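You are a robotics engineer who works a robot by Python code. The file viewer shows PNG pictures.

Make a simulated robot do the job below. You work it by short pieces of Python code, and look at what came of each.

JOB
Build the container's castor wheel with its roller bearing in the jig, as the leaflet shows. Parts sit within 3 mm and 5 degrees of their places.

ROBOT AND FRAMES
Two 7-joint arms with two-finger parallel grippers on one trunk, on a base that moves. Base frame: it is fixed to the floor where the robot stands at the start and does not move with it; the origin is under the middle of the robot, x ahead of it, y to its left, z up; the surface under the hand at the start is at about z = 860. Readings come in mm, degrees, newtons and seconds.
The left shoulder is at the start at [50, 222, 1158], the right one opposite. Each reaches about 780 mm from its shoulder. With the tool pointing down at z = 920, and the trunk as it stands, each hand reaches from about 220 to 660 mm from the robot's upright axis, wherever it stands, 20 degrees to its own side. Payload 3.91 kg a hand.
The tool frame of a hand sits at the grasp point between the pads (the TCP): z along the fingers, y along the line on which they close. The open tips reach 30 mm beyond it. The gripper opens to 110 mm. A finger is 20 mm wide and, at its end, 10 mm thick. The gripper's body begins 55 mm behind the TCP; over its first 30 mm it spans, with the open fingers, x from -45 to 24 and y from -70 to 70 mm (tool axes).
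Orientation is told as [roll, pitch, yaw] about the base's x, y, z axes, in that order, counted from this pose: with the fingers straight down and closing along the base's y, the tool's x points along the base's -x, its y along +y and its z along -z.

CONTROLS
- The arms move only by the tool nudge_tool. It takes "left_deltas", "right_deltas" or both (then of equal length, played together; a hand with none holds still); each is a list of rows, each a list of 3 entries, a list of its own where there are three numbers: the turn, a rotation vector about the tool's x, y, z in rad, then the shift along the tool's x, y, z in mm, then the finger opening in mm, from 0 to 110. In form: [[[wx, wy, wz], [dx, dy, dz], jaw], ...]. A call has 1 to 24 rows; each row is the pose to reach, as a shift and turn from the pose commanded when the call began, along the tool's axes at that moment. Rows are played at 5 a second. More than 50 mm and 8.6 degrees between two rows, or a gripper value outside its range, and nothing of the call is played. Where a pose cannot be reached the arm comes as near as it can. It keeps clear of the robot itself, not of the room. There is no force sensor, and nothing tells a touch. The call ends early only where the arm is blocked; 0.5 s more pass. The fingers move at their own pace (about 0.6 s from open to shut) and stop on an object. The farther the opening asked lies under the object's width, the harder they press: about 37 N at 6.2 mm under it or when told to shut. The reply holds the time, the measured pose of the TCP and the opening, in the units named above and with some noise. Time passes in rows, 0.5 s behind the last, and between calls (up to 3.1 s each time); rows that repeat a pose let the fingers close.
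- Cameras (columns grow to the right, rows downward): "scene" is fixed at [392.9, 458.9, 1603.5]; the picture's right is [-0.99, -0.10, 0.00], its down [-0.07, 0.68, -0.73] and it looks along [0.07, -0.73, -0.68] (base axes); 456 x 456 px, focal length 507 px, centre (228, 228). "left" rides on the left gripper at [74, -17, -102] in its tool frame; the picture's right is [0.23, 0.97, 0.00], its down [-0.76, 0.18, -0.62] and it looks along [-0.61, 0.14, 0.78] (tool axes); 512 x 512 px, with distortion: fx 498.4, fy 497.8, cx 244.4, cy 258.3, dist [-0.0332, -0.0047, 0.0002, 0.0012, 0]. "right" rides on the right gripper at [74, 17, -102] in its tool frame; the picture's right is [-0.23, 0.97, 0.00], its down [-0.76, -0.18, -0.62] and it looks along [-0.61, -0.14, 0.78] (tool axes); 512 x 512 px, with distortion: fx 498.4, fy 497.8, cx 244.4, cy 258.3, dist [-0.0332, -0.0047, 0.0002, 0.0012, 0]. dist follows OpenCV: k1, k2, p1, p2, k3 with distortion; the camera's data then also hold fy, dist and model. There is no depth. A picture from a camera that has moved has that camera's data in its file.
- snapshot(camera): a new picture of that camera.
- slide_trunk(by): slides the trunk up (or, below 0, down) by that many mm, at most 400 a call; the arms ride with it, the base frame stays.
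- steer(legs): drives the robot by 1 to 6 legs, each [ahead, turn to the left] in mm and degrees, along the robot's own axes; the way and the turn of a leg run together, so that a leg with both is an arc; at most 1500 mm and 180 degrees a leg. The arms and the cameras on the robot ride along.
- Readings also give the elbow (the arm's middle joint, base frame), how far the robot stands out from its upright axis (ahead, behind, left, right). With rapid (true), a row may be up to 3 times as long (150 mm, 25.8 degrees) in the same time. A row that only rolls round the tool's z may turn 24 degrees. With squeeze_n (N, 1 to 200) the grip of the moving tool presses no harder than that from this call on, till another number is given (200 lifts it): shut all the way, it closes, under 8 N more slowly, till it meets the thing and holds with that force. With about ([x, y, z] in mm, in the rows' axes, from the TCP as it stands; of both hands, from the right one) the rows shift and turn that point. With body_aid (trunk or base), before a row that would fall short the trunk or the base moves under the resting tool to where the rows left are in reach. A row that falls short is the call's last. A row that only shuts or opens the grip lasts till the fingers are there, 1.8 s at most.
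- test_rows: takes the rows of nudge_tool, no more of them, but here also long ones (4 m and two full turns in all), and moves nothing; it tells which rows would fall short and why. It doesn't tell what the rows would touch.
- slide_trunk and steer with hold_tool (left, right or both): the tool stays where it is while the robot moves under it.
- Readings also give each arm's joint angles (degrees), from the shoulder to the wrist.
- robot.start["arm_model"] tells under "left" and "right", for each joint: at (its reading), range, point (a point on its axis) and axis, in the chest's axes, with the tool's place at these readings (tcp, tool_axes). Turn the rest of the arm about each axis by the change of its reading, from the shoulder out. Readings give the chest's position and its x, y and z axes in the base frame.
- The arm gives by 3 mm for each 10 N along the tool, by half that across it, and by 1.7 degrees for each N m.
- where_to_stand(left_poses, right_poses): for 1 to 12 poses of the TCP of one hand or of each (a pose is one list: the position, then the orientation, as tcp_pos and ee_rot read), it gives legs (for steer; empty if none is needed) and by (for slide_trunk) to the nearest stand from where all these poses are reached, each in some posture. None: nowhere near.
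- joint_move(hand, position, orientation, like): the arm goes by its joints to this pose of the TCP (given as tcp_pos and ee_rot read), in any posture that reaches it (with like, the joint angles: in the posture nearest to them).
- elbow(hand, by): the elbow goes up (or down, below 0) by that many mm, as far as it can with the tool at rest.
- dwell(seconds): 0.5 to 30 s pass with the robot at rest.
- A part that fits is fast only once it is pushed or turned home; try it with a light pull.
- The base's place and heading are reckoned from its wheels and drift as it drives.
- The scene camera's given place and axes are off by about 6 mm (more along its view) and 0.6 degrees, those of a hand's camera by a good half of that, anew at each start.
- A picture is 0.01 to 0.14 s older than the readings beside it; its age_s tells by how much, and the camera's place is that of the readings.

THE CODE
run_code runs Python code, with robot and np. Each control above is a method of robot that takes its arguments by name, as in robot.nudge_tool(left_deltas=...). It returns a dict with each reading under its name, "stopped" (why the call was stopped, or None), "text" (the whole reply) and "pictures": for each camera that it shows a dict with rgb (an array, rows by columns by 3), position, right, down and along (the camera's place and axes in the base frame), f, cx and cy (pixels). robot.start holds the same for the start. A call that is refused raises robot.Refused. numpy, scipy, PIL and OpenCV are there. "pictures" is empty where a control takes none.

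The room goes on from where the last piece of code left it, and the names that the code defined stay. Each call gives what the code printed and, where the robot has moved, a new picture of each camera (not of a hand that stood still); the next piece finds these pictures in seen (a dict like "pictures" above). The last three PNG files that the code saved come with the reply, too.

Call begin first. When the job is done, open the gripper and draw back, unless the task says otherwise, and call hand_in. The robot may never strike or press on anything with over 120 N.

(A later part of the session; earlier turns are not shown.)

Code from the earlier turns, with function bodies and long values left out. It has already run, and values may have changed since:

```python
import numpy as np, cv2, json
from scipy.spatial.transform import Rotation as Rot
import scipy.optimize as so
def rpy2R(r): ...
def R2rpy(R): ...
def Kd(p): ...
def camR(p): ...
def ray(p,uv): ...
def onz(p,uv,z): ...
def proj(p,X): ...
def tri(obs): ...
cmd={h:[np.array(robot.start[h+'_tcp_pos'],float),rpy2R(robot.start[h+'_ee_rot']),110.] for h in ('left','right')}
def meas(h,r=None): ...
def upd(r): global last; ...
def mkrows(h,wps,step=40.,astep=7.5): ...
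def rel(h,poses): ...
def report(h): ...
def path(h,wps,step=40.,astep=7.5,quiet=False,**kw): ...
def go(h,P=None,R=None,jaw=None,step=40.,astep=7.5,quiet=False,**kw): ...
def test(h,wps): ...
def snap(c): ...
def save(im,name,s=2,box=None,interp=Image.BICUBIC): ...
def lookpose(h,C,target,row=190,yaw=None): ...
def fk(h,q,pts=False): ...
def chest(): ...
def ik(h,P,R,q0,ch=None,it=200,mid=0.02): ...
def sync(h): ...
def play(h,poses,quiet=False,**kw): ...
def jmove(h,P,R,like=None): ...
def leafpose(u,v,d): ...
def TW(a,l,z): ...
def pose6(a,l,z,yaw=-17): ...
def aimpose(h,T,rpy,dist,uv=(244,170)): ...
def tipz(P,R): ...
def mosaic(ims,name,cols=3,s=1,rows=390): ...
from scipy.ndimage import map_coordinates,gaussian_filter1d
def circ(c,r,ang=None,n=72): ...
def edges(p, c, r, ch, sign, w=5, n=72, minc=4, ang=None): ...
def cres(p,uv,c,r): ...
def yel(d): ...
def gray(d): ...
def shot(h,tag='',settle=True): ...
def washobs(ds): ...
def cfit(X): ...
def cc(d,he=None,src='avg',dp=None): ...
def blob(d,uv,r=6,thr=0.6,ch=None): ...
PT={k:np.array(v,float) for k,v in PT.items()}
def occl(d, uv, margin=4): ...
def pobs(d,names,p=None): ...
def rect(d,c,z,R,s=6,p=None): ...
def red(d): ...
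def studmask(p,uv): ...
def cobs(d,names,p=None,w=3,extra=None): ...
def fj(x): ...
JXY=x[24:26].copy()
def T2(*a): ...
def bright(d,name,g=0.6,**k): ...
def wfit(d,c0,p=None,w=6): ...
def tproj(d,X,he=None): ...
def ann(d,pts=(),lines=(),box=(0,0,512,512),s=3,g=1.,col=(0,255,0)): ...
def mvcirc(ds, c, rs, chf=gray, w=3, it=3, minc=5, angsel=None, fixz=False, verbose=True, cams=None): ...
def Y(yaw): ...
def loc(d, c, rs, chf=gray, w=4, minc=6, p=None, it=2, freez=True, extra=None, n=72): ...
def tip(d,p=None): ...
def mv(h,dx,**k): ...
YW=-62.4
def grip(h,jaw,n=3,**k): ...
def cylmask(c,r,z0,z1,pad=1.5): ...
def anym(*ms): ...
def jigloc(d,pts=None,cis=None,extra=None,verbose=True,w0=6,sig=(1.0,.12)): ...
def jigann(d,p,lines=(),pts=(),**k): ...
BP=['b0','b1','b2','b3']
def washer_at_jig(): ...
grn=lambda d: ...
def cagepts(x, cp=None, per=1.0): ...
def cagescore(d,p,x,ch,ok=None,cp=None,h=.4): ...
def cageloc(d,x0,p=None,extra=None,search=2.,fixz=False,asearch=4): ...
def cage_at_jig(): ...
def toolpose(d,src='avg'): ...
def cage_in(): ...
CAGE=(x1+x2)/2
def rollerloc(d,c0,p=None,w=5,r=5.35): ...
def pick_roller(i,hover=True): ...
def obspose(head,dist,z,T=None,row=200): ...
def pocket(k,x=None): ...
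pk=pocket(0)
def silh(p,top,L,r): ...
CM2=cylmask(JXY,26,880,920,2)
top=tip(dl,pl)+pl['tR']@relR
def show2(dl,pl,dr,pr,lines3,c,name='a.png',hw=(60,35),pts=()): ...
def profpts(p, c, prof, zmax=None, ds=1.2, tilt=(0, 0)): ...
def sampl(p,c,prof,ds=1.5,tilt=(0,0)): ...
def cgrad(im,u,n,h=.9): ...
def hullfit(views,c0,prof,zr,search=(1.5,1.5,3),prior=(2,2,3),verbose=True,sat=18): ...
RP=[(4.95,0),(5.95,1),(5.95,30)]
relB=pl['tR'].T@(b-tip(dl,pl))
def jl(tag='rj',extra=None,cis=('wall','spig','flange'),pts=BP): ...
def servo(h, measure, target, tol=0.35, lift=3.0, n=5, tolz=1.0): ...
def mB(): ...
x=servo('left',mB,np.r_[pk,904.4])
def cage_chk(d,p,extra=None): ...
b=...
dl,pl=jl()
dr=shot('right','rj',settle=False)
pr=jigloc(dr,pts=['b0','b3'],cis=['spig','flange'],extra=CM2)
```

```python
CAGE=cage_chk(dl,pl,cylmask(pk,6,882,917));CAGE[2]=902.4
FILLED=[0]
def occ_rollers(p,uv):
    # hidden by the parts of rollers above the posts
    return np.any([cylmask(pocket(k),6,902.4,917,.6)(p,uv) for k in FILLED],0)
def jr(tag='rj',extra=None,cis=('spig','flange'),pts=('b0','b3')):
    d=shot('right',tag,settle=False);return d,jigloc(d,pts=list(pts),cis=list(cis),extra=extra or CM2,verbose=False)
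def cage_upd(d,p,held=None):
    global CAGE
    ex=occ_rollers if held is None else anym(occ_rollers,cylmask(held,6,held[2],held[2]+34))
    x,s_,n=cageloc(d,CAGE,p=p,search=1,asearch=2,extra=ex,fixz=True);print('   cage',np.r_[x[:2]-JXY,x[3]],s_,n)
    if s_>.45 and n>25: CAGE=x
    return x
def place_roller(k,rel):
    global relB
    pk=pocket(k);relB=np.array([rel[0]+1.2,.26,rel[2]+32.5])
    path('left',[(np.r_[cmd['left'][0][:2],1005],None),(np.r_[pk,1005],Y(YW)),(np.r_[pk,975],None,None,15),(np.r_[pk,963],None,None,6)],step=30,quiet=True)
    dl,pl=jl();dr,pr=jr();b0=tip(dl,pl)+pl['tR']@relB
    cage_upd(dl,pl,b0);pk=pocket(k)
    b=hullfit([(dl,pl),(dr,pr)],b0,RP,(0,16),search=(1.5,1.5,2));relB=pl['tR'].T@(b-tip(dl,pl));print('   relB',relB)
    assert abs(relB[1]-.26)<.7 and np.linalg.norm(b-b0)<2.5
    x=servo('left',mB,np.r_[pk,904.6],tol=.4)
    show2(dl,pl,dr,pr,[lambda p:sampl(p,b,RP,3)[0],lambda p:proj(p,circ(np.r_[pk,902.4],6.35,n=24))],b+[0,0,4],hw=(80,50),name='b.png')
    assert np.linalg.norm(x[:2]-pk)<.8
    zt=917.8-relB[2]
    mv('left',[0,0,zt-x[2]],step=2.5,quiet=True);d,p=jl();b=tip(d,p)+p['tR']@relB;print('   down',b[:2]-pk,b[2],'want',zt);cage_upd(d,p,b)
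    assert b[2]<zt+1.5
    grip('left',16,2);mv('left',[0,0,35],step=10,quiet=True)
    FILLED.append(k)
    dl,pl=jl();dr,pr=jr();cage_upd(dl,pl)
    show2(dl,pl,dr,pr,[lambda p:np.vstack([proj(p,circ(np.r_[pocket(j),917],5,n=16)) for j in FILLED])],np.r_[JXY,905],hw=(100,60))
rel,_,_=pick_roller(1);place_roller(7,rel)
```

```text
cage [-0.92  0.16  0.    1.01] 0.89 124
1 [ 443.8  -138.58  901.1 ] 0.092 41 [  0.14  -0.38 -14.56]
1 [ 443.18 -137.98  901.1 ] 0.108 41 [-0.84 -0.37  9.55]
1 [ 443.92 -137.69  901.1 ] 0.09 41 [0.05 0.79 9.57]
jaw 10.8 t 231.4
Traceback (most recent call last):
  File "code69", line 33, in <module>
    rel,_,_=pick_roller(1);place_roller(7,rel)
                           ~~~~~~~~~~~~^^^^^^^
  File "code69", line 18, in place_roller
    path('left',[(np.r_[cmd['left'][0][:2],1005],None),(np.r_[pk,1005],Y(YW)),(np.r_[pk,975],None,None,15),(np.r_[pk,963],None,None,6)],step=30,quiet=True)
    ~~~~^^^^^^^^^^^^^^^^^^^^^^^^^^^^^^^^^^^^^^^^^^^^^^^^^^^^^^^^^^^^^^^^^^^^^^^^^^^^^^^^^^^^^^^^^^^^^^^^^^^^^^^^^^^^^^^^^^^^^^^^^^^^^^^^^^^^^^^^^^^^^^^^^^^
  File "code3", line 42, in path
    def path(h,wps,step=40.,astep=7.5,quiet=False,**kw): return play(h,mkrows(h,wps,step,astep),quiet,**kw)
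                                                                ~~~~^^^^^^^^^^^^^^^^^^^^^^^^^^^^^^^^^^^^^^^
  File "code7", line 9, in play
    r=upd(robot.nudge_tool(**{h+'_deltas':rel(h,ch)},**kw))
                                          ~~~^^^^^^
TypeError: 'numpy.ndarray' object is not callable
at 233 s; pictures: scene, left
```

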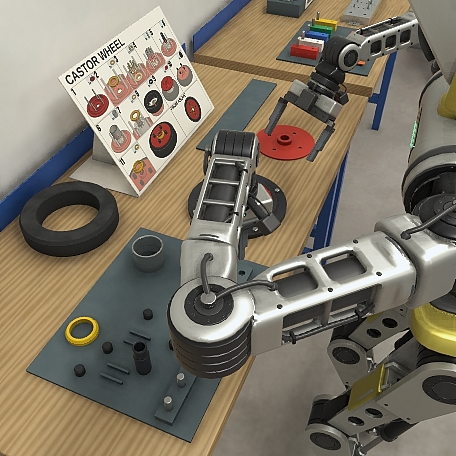

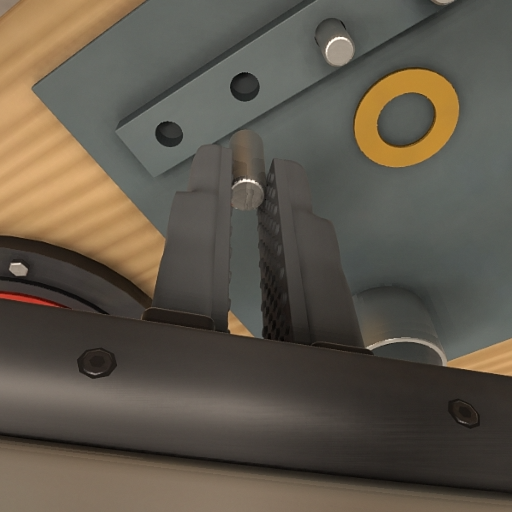

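```python
rr_=rel;print(rr_)
def rel(h,poses):
    P0,Rr0,_=cmd[h]
    return [[Rot.from_matrix(Rr0.T@R).as_rotvec().tolist(),(Rr0.T@(P-P0)).tolist(),float(j)] for P,R,j in poses]
place_roller(7,np.array([0,0,rr_[2]]))
```

```text
[ 0.67  0.4  -9.57]
   cage [-0.57  0.17  5.94] 0.85 148
  hull [ 476.92 -396.12  908.6 ] moved [ 0.12  0.08 -0.93] [0.78 0.89] [38, 46]
   relB [ 1.21  0.41 23.86]
   err [ 0.06 -0.9  -4.05]
   err [-0.14 -0.18 -0.3 ]
   down [1.03 0.22] 893.0762805632984 want 893.9375292088886
   cage [-0.36  0.25  6.5 ] 0.86 132
jaw 15.6 t 241.3
   cage [-0.35  0.2   6.51] 0.85 158
at 243 s; pictures: scene, left, b.png, a.png
```

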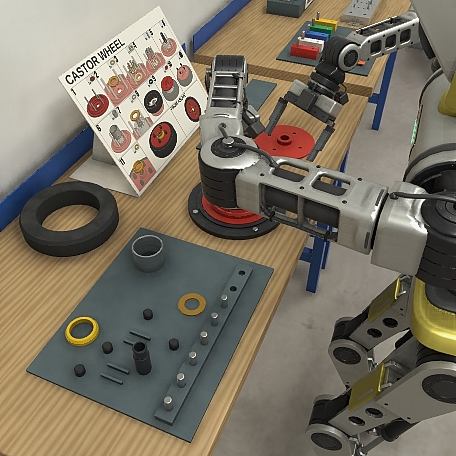

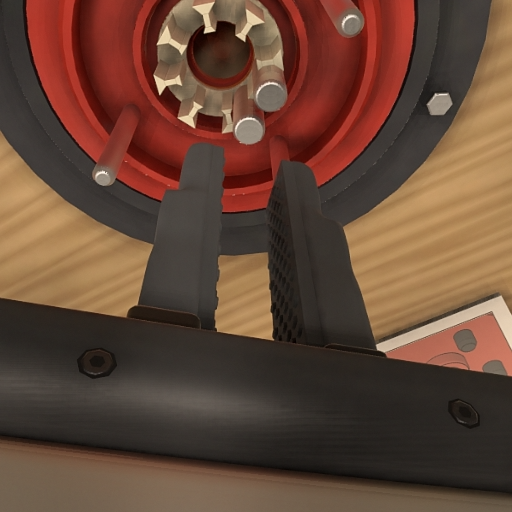

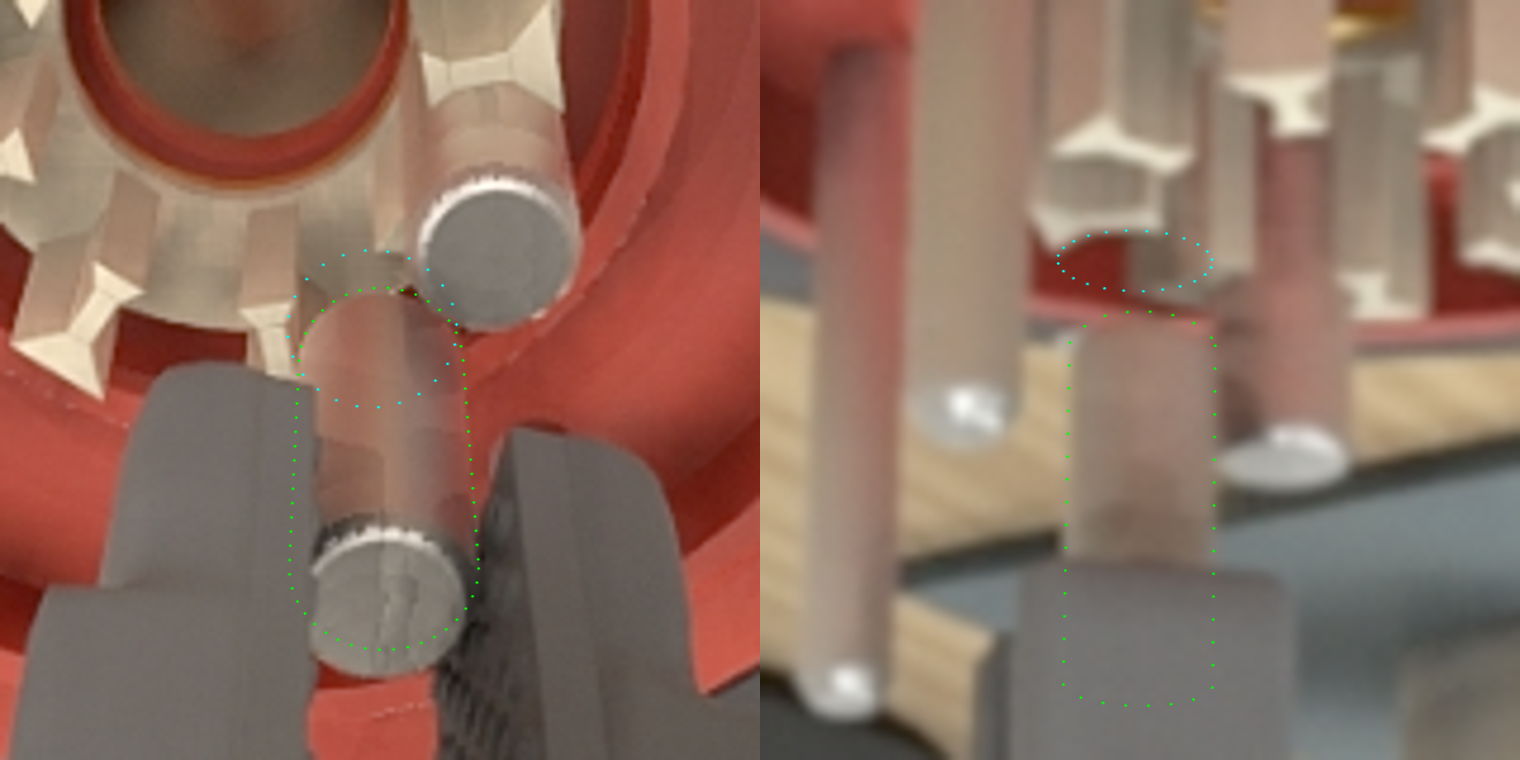

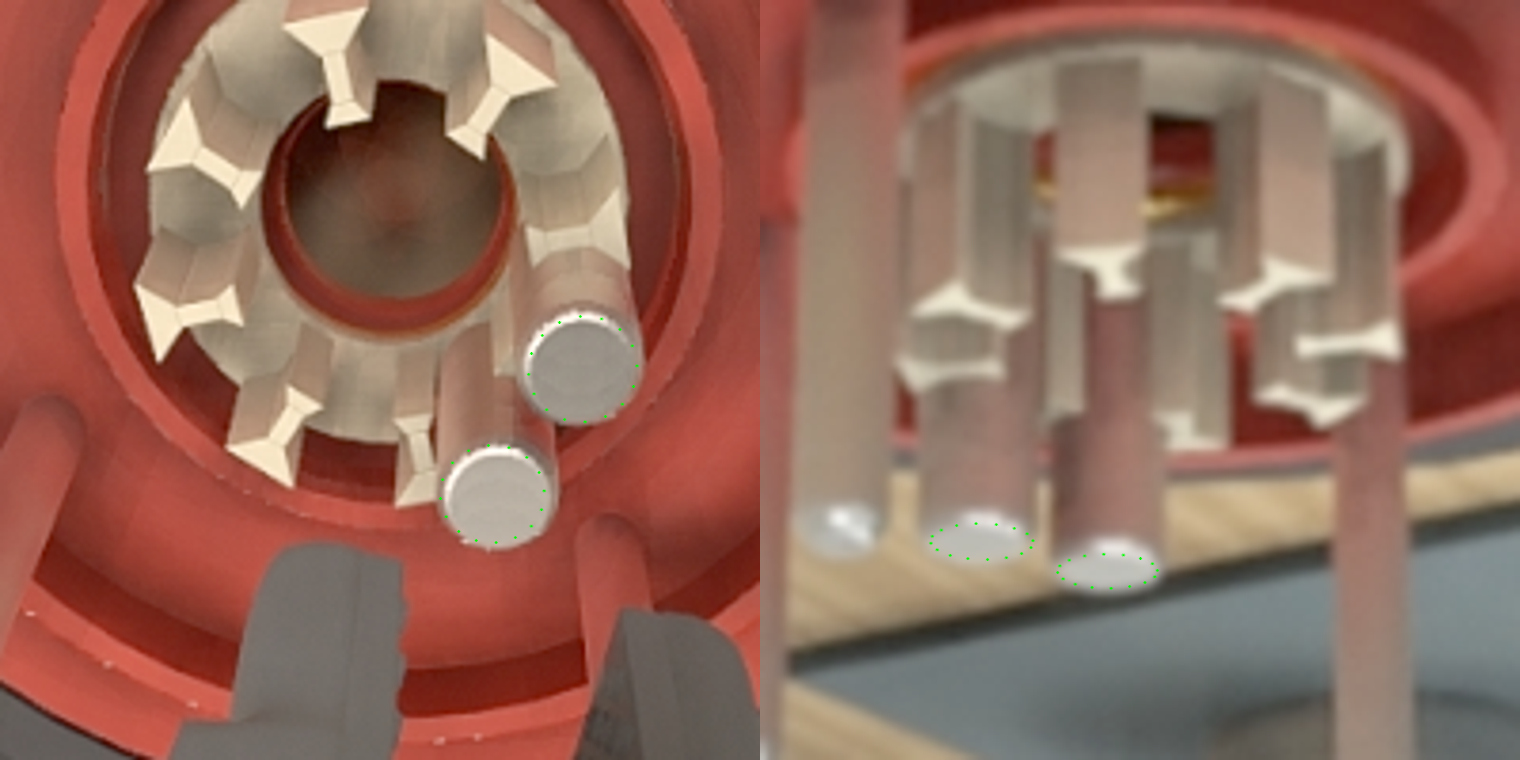

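```python
def frontmask(c,rollers=True):
    def m(p,uv):
        dc=np.linalg.norm(c[:2]-p['position'][:2]);bad=np.zeros(len(uv),bool)
        L=[(PT['s%d'%i][:2],4,877,935.6) for i in range(4)]+([(pocket(k),6,883,917) for k in FILLED] if rollers else [])
        for xy,r,z0,z1 in L:
            if np.linalg.norm(xy-p['position'][:2])<dc: bad|=cylmask(xy,r,z0,z1,.8)(p,uv)
        return bad
    return m
def hullfit(views,c0,prof,zr,search=(1.5,1.5,3),prior=(2,2,3),verbose=True,sat=18,extra=None):
    c0=np.array(c0,float);ims=[cv2.GaussianBlur(d['rgb'].astype(np.float32),(0,0),.7) for d,p in views];ms=[occl(d,None,1) for d,p in views]
    extra=extra or frontmask(c0);SS=[]
    for (d,p),m in zip(views,ms):
        u,n,z=sampl(p,c0,prof);ui=np.clip(u.round().astype(int),0,511);ok=(z>=zr[0]-1e-6)&(z<=zr[1])&(m[ui[:,1],ui[:,0]]==0)&(u.min(1)>3)&~extra(p,u)
        if ok.sum()<3: ok[:3]=True
        cz=c0+[0,0,np.mean(z[ok])];Jp=np.array([proj(p,cz+e)-proj(p,cz) for e in np.eye(3)]).T;SS.append((u[ok],n[ok],Jp))
    wt=np.array([len(q[0]) for q in SS],float);wt=np.sqrt(wt)/np.sqrt(wt).sum()
    def sc(dx,each=False):
        v=[np.tanh(cgrad(im,u+Jp@dx,n)/sat).mean() for im,(u,n,Jp) in zip(ims,SS)]
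        return v if each else v@wt-.02*np.sum((dx/prior)**2)
    G=[np.arange(-s,s+.01,.5) for s in search]
    b=max((np.array([x,y,z]) for x in G[0] for y in G[1] for z in G[2]),key=sc)
    s=so.minimize(lambda x:-sc(x),b,method='Nelder-Mead',options=dict(xatol=.02,fatol=1e-4,initial_simplex=np.vstack([b,b+np.eye(3)*.3])))
    if verbose: print('  hull',c0+s.x,'moved',s.x,np.round(sc(s.x,True),2),[len(q[0]) for q in SS])
    return c0+s.x
def place_roller(k,rl):
    global relB
    pk=pocket(k);relB=np.array([.6+rl[0]*.6,.3,rl[2]+33.])
    path('left',[(np.r_[cmd['left'][0][:2],1005],None),(np.r_[pk,1005],Y(YW)),(np.r_[pk,985],None,None,15),(np.r_[pk,974],None,None,6)],step=30,quiet=True)
    dl,pl=jl();dr,pr=jr();b0=tip(dl,pl)+pl['tR']@relB
    cage_upd(dl,pl,b0);pk=pocket(k)
    b=hullfit([(dl,pl),(dr,pr)],b0,RP,(0,16),search=(1.5,1.5,2));relB=pl['tR'].T@(b-tip(dl,pl));print('   relB',relB)
    show2(dl,pl,dr,pr,[lambda p:sampl(p,b,RP,3)[0],lambda p:proj(p,circ(np.r_[pk,902.4],6.35,n=24))],b+[0,0,0],hw=(80,50),name='b.png')
    assert abs(relB[1]-.3)<.7 and np.linalg.norm(b-b0)<2.5
    mv('left',np.r_[pk-b[:2],0],quiet=True);mv('left',[0,0,909-b[2]],step=5,quiet=True)
    x=servo('left',mB,np.r_[pk,904.6],tol=.4)
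    assert np.linalg.norm(x[:2]-pk)<.8
    finish_roller(k,x)
def finish_roller(k,x):
    pk=pocket(k);zt=918.4-relB[2]
    mv('left',[0,0,zt-x[2]],step=2.5,quiet=True);d,p=jl();b=tip(d,p)+p['tR']@relB;print('   down',b[:2]-pk,b[2],'want',zt);cage_upd(d,p,b)
    assert b[2]<zt+1.5
    grip('left',16,2);mv('left',[0,0,45],step=10,quiet=True)
    FILLED.append(k)
    dl,pl=jl();dr,pr=jr();cage_upd(dl,pl)
    show2(dl,pl,dr,pr,[lambda p:np.vstack([proj(p,circ(np.r_[pocket(j),917],5,n=16)) for j in FILLED])],np.r_[JXY,905],hw=(100,60))
rr_,_,_=pick_roller(2);print(rr_);place_roller(6,rr_)
```

```text
2 [455.82 -97.58 901.1 ] 0.073 41 [ -0.18  -0.32 -14.02]
2 [456.29 -97.59 901.1 ] 0.091 41 [-0.29  0.7   9.19]
jaw 10.9 t 249.3
[ 0.75  0.06 -9.19]
   cage [-0.28  0.15  6.54] 0.8 155
  hull [ 468.52 -407.98  920.11] moved [-0.31 -0.02 -0.08] [0.92 0.74] [39, 44]
   relB [ 1.17  0.01 23.9 ]
   err [ 0.86 -0.51 -4.8 ]
   err [ 0.49  0.43 -0.44]
   err [-0.43 -0.65  0.21]
   err [-0.73 -0.6  -0.1 ]
   err [0.25 0.57 0.26]
   err [ 0.39  0.18 -0.19]
   down [-0.2  -0.84] 893.8532847442674 want 894.5043812553735
   cage [-0.62 -0.16  6.28] 0.82 123
jaw 15.4 t 266.0
   cage [-0.58 -0.25  6.21] 0.71 143
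at 268 s; pictures: scene, left, b.png, a.png
```

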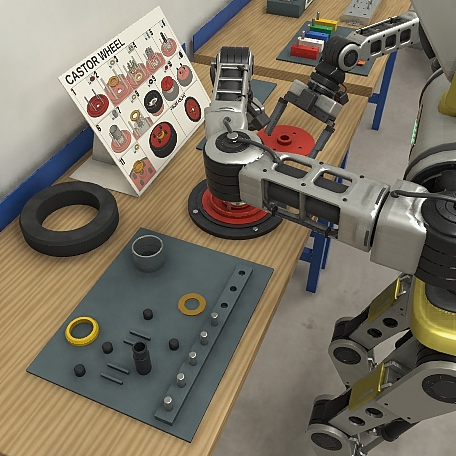

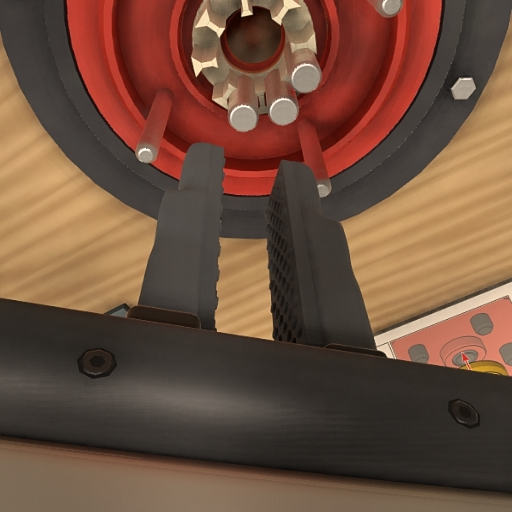

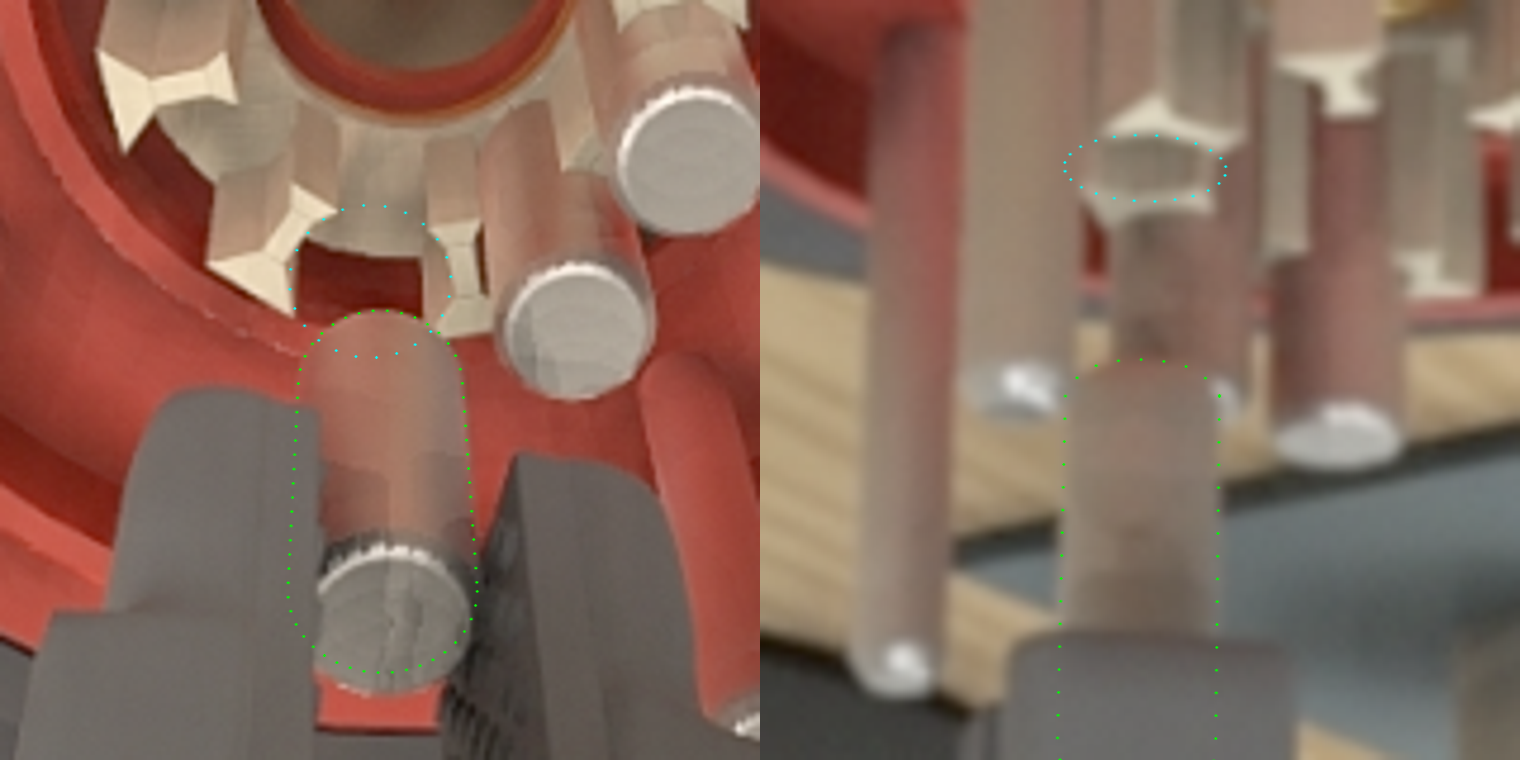

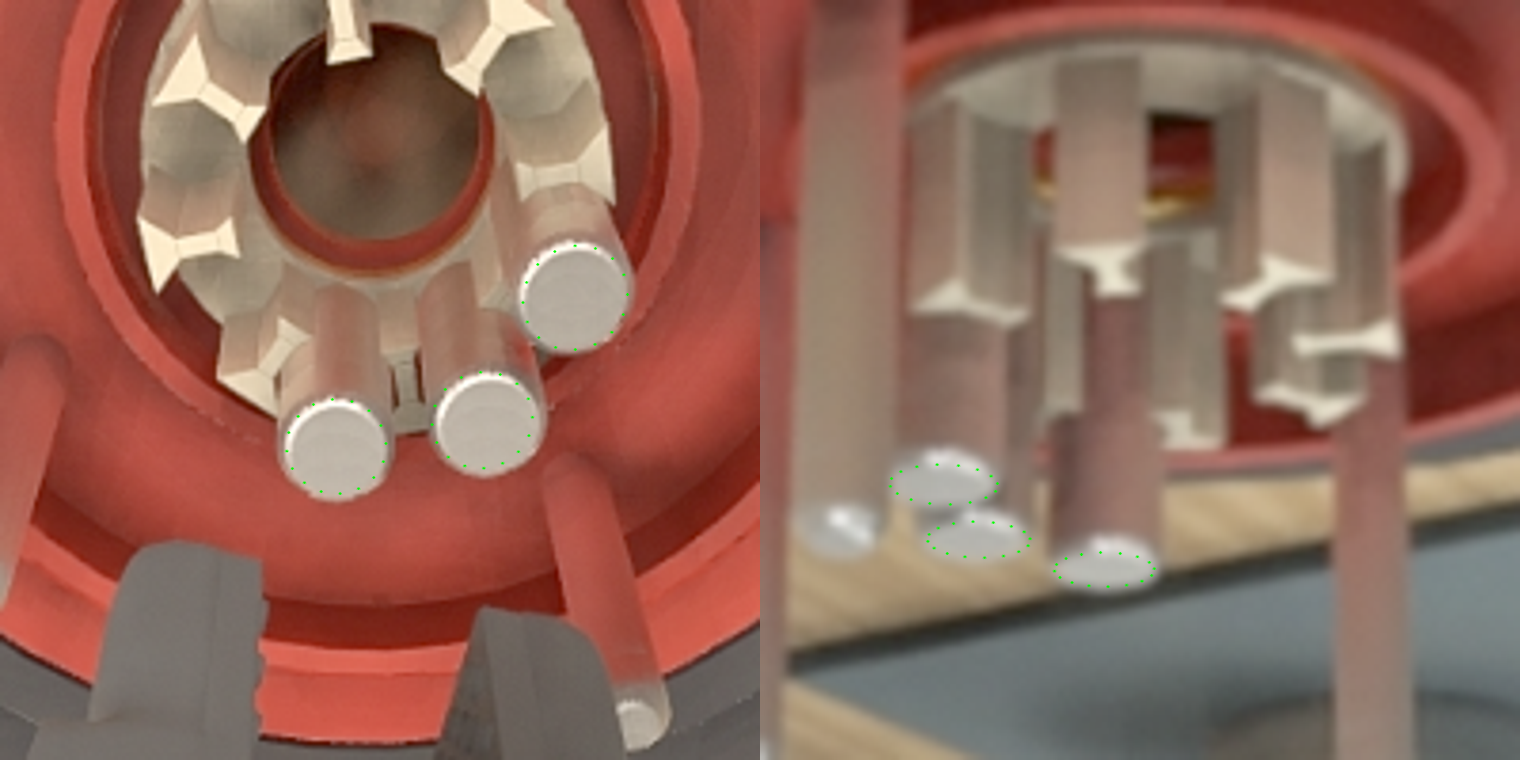

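```python
rr_,_,_=pick_roller(3);print(rr_);place_roller(1,rr_)
```

```text
3 [468.42 -57.33 901.1 ] 0.109 41 [ -0.36  -0.19 -14.17]
3 [468.87 -57.27 901.1 ] 0.09 36 [ 1.19  0.29 10.11]
3 [468.81 -58.02 901.1 ] 0.1 41 [-0.72 -0.14  9.65]
jaw 10.6 t 275.6
[ 0.2  -0.71 -9.65]
   cage [-0.52 -0.17  6.31] 0.89 100
  hull [ 463.66 -373.34  920.98] moved [-0.62 -0.09  0.56] [0.94 0.8 ] [36, 45]
   relB [ 0.93 -0.29 22.8 ]
   err [ 0.08 -0.59 -4.41]
   err [-0.03  0.39 -0.67]
   down [-0.5   0.15] 895.1306244454858 want 895.603896409255
   cage [-0.77 -0.27  6.83] 0.86 73
jaw 15.8 t 286.8
   cage [-0.68 -0.21  6.82] 0.81 97
at 289 s; pictures: scene, left, b.png, a.png
```

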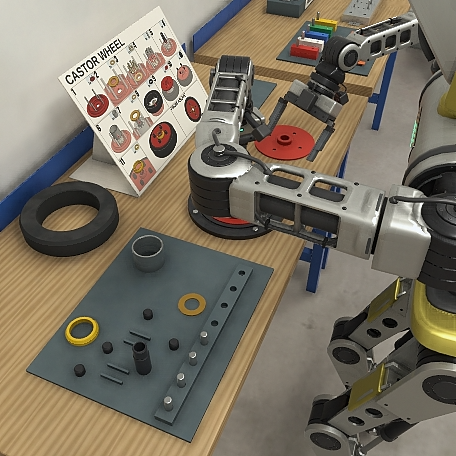

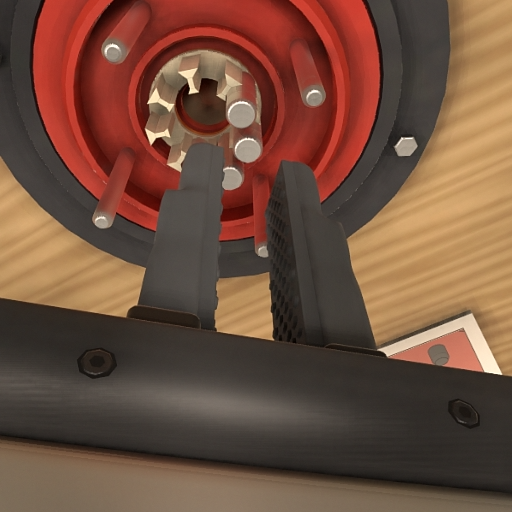

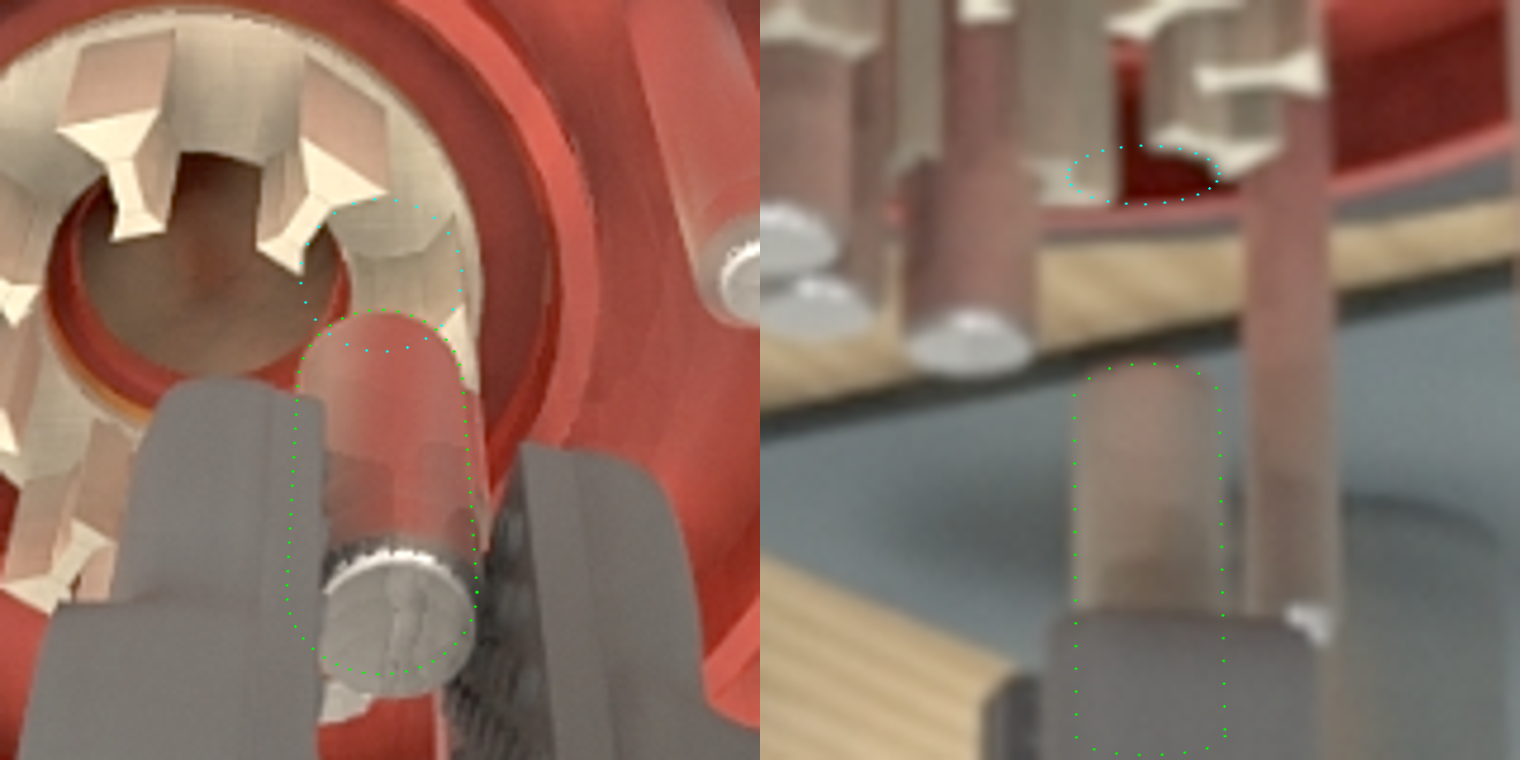

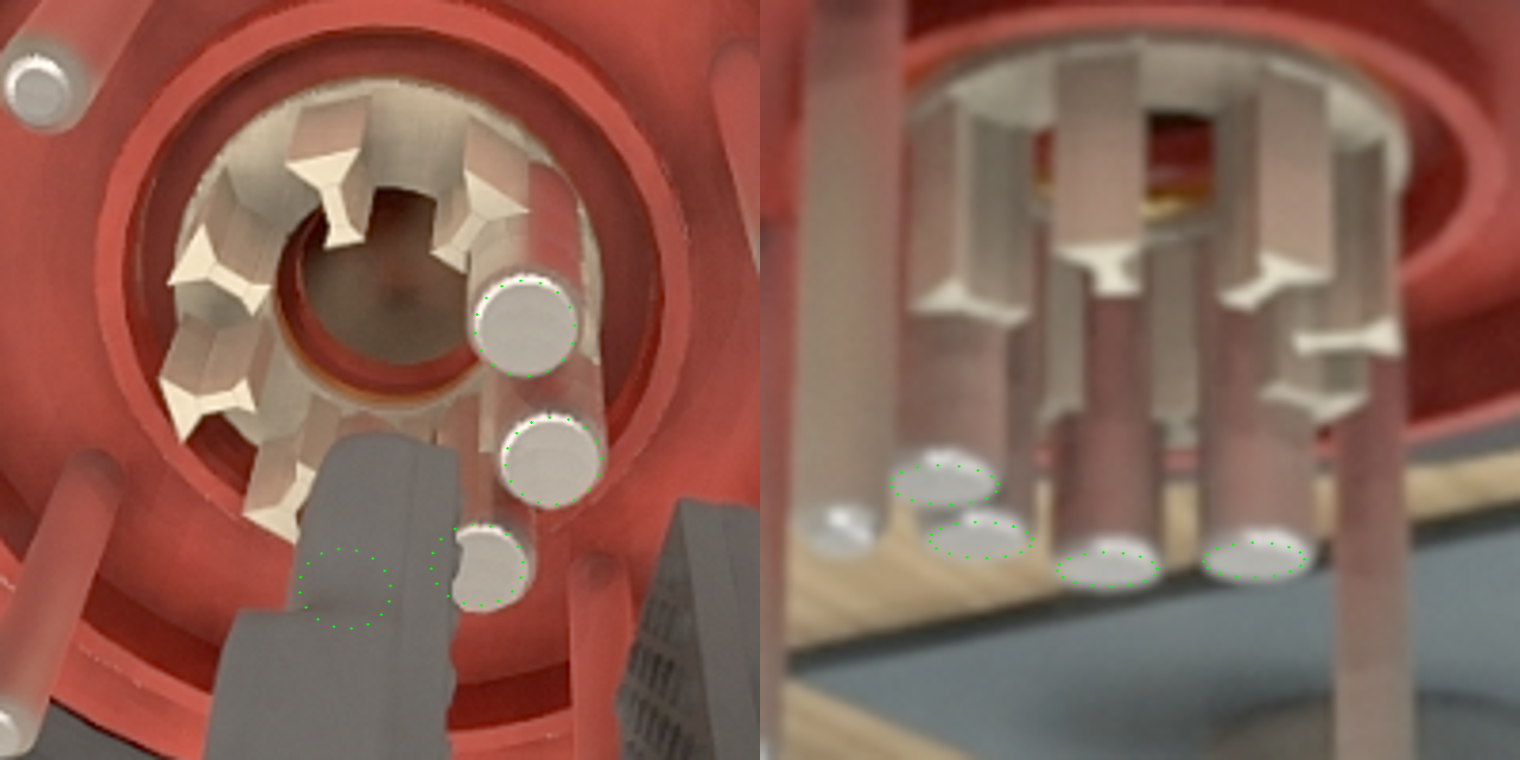

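```python
rr_,_,_=pick_roller(4);print(rr_);place_roller(5,rr_)
```

```text
4 [480.78 -17.15 901.1 ] 0.09 41 [  0.27   0.22 -13.72]
4 [480.72 -17.12 901.1 ] 0.084 41 [-0.11 -0.15 10.06]
jaw 11.0 t 295.5
[ -0.09  -0.17 -10.06]
   cage [-0.81 -0.26  6.8 ] 0.77 103
  hull [ 453.3  -409.59  920.82] moved [-0.34 -0.36  0.38] [0.76 0.84] [35, 51]
   relB [ 0.39 -0.17 22.56]
   err [ 0.79  0.89 -4.23]
   err [-0.4   0.45 -0.43]
   err [-0.16 -0.01 -0.42]
   down [ 0.25 -0.21] 895.564780371818 want 895.83722374248
   cage [-0.79 -0.29  6.69] 0.77 75
jaw 15.7 t 309.0
   cage [-0.75 -0.27  6.73] 0.75 97
at 311 s; pictures: scene, left, b.png, a.png
```

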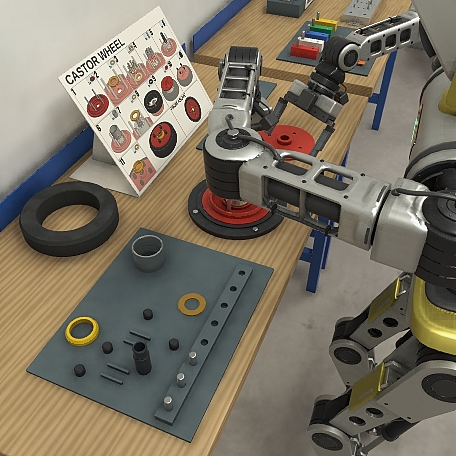

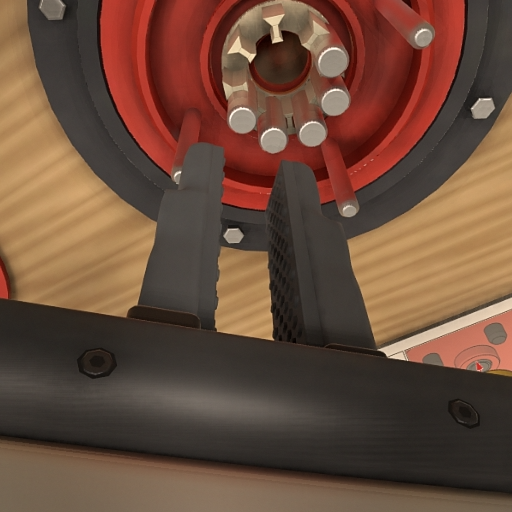

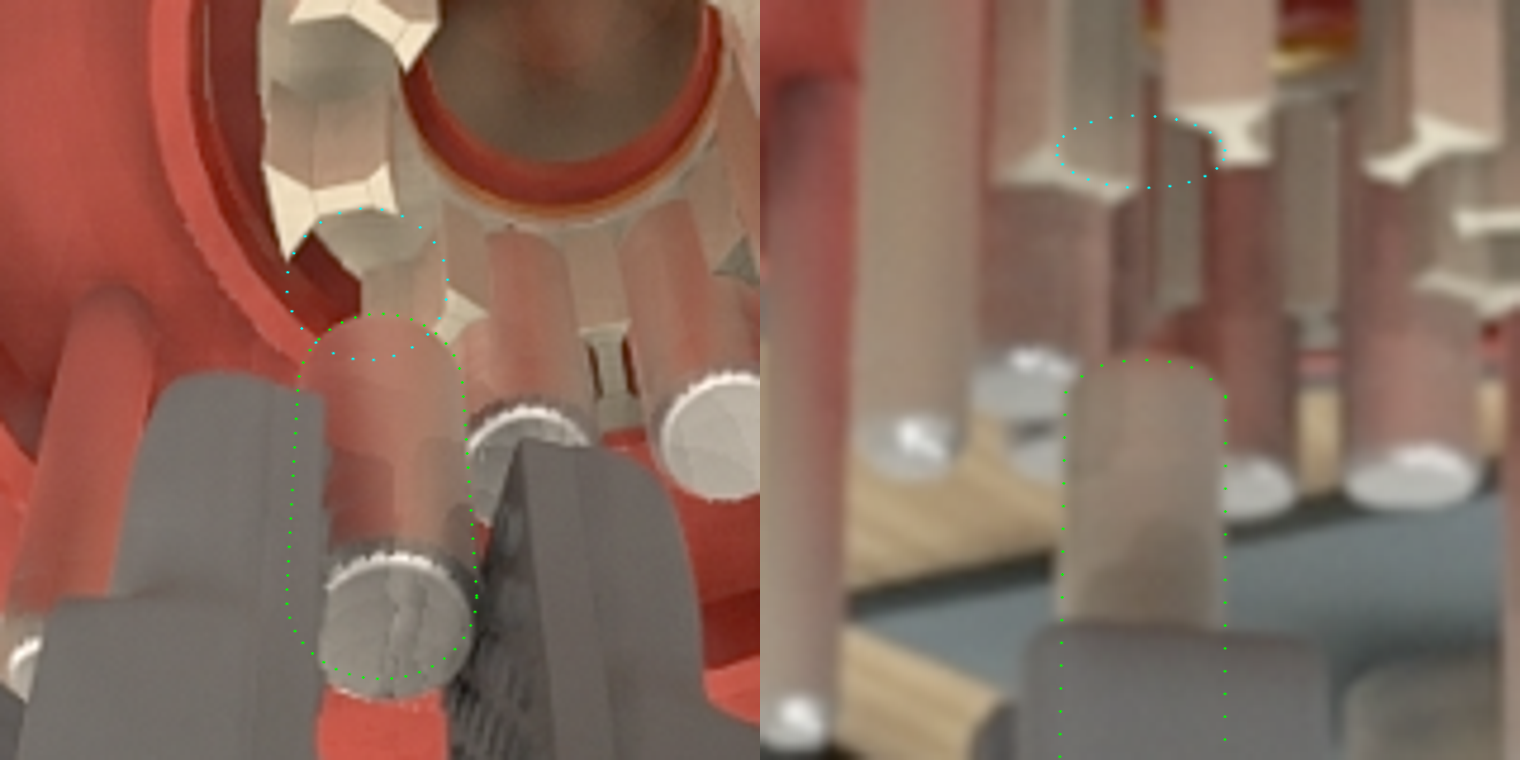

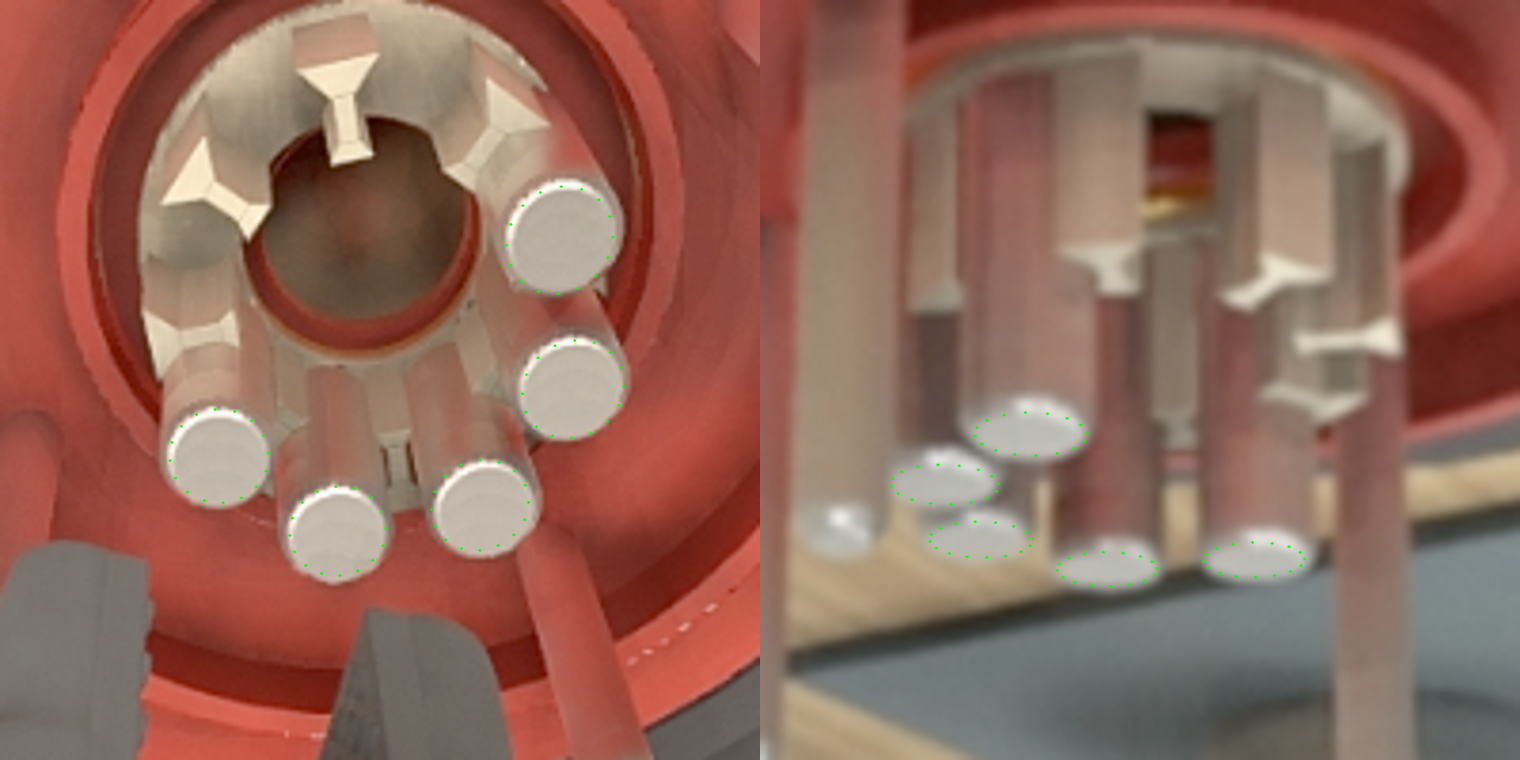

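```python
rr_,_,_=pick_roller(5);print(rr_);place_roller(4,rr_)
```

```text
5 [493.68  22.17 901.1 ] 0.074 41 [  0.83  -1.25 -14.07]
5 [493.37  22.58 901.1 ] 0.076 41 [-0.36  0.73  9.2 ]
jaw 10.9 t 318.0
[ 0.81  0.01 -9.2 ]
   cage [-0.79 -0.33  6.63] 0.74 71
  hull [ 441.09 -400.05  919.7 ] moved [-0.18  0.03 -0.25] [0.83 0.83] [39, 51]
   relB [ 1.2   0.16 24.05]
   err [-0.12  0.11 -4.9 ]
   err [-0.56  0.58 -0.24]
   err [ 0.2  -0.24  0.5 ]
   down [-0.86  0.32] 894.5869340383941 want 894.3529992105307
   cage [-1.31  0.09  5.46] 0.66 50
jaw 15.6 t 331.7
   cage [-1.2   0.12  5.84] 0.65 70
at 334 s; pictures: scene, left, b.png, a.png
```

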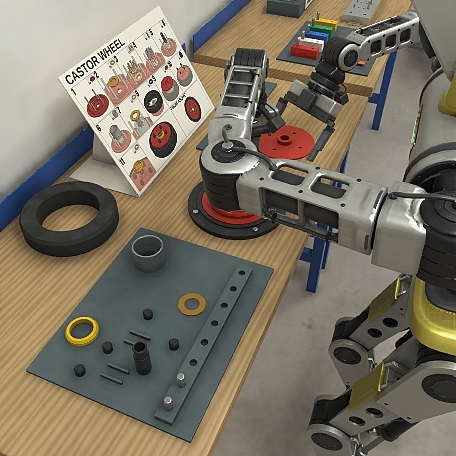

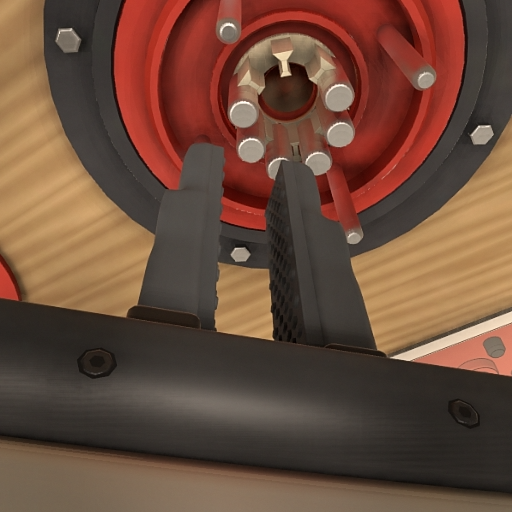

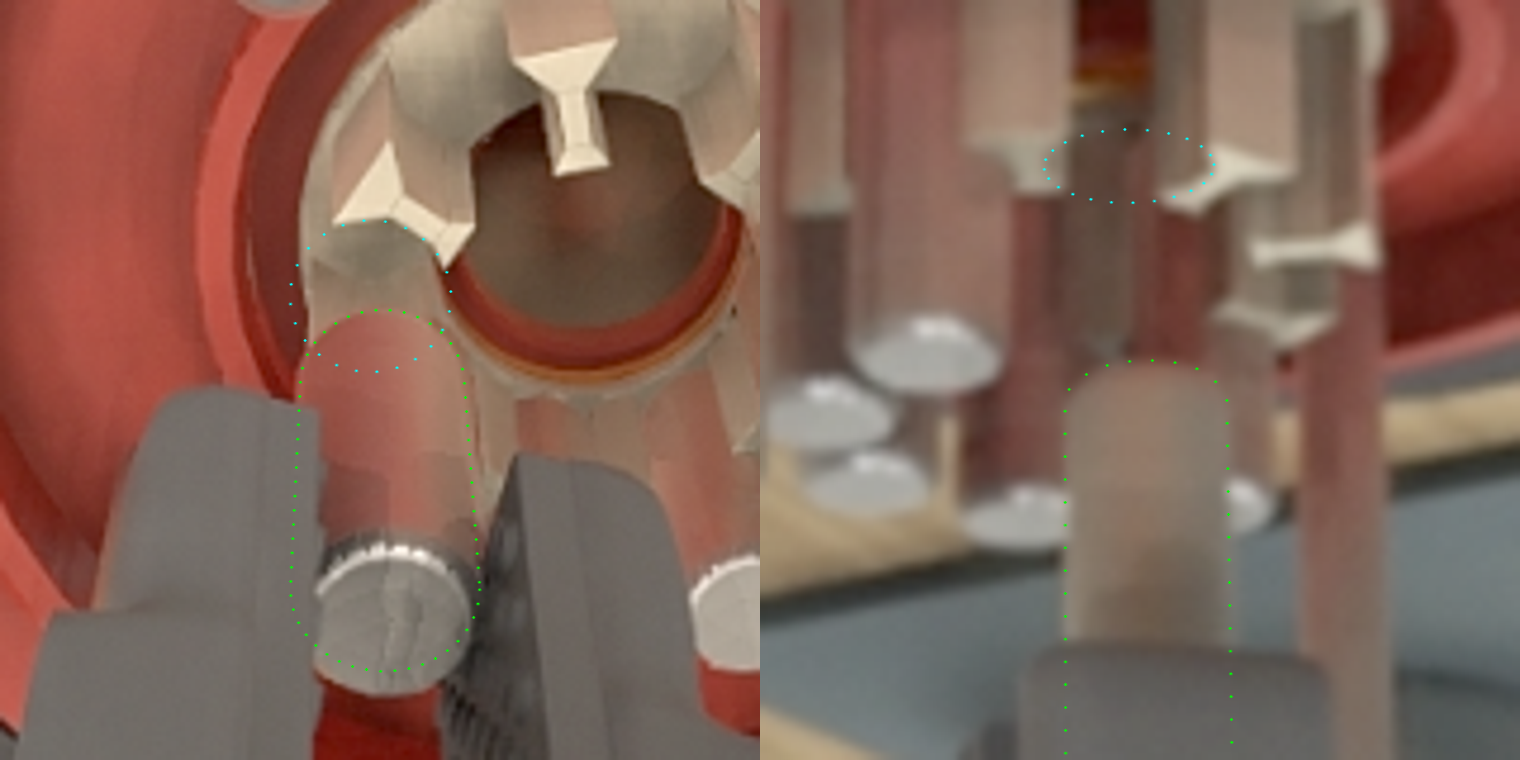

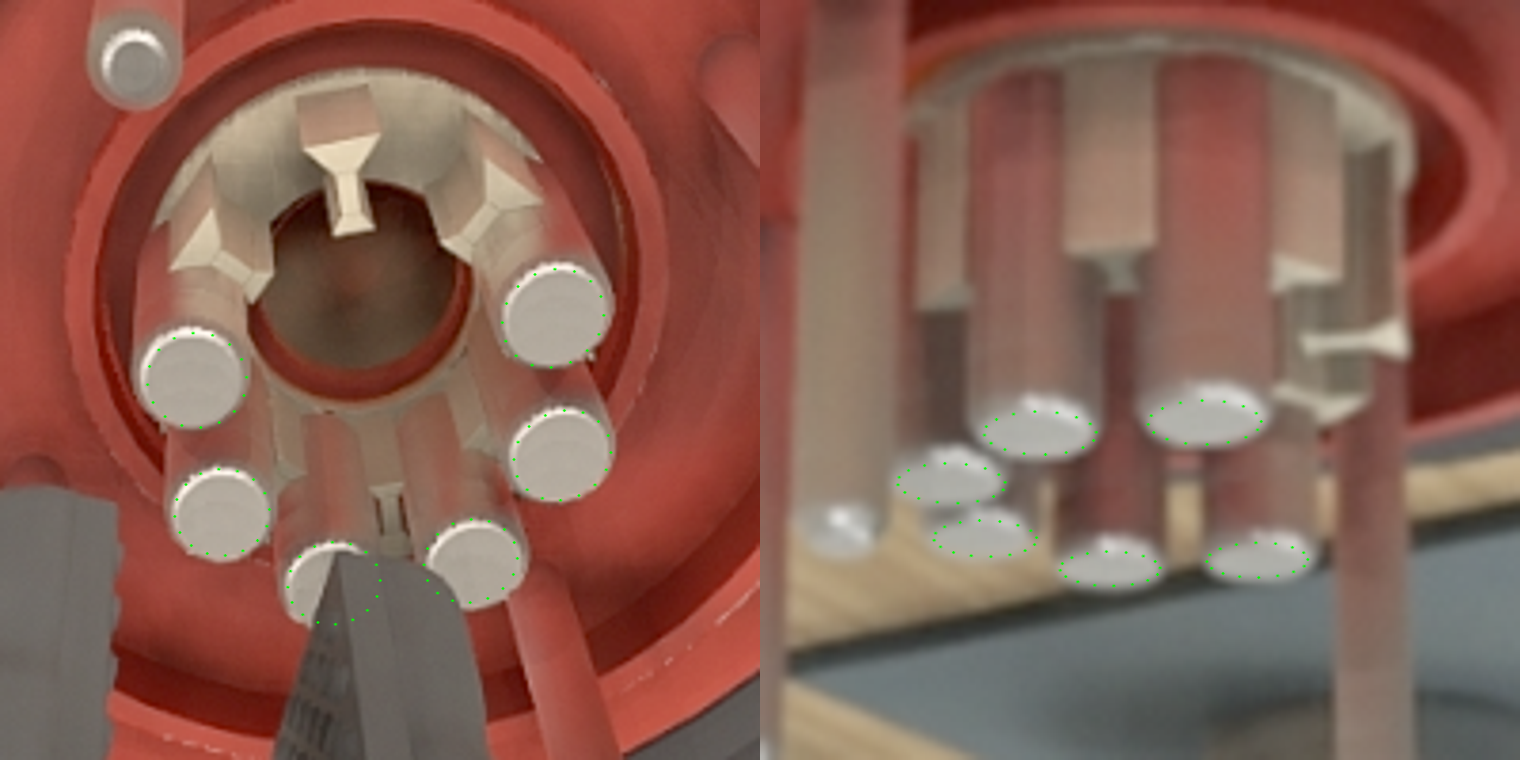

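```python
def finish_roller(k,x):
    pk=pocket(k);zt=918.4-relB[2]
    mv('left',[0,0,zt-x[2]],step=2.5,quiet=True);d,p=jl();b=tip(d,p)+p['tR']@relB;print('   down',b[:2]-pk,b[2],'want',zt);cage_upd(d,p,b)
    assert b[2]<zt+1.5
    ideal=pocket(k,np.r_[JXY,0,5.3])
    for it in range(3):
        e=ideal-b[:2]
        if np.linalg.norm(e)<.55: break
        mv('left',np.r_[e*.8,0],quiet=True);d,p=jl();b=tip(d,p)+p['tR']@relB;print('   ease',b[:2]-ideal,b[2]);cage_upd(d,p,b)
    grip('left',16,2);mv('left',[0,0,45],step=10,quiet=True)
    FILLED.append(k)
    dl,pl=jl();dr,pr=jr();cage_upd(dl,pl)
    show2(dl,pl,dr,pr,[lambda p:np.vstack([proj(p,circ(np.r_[pocket(j),917],5,n=16)) for j in FILLED])],np.r_[JXY,905],hw=(100,60))
rr_,_,_=pick_roller(6);print(rr_);place_roller(3,rr_)
```

```text
6 [505.31  62.94 901.1 ] 0.068 41 [ -0.35  -0.16 -14.54]
6 [506.21  63.09 901.1 ] 0.062 34 [1.7  0.32 9.13]
6 [505.85  62.96 901.1 ] 0.077 41 [-1.15 -0.04  9.39]
jaw 11.1 t 342.2
[ 0.5  -1.05 -9.38]
   cage [-1.24  0.1   5.87] 0.67 49
  hull [ 438.92 -385.02  920.82] moved [-0.43 -0.31  0.15] [0.98 0.71] [38, 50]
   relB [ 0.82 -0.23 23.46]
   err [ 0.17  0.19 -5.28]
   err [-0.3   0.62  0.05]
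   err [ 0.65  0.07 -0.2 ]
   err [-0.54 -0.    0.56]
   err [0.44 0.12 0.15]
   err [-1.1  -0.52 -0.07]
Traceback (most recent call last):
  File "code75", line 15, in <module>
    rr_,_,_=pick_roller(6);print(rr_);place_roller(3,rr_)
                                      ~~~~~~~~~~~~^^^^^^^
  File "code71", line 37, in place_roller
    assert np.linalg.norm(x[:2]-pk)<.8
           ^^^^^^^^^^^^^^^^^^^^^^^^^^^
AssertionError
at 358 s; pictures: scene, left, b.png
```

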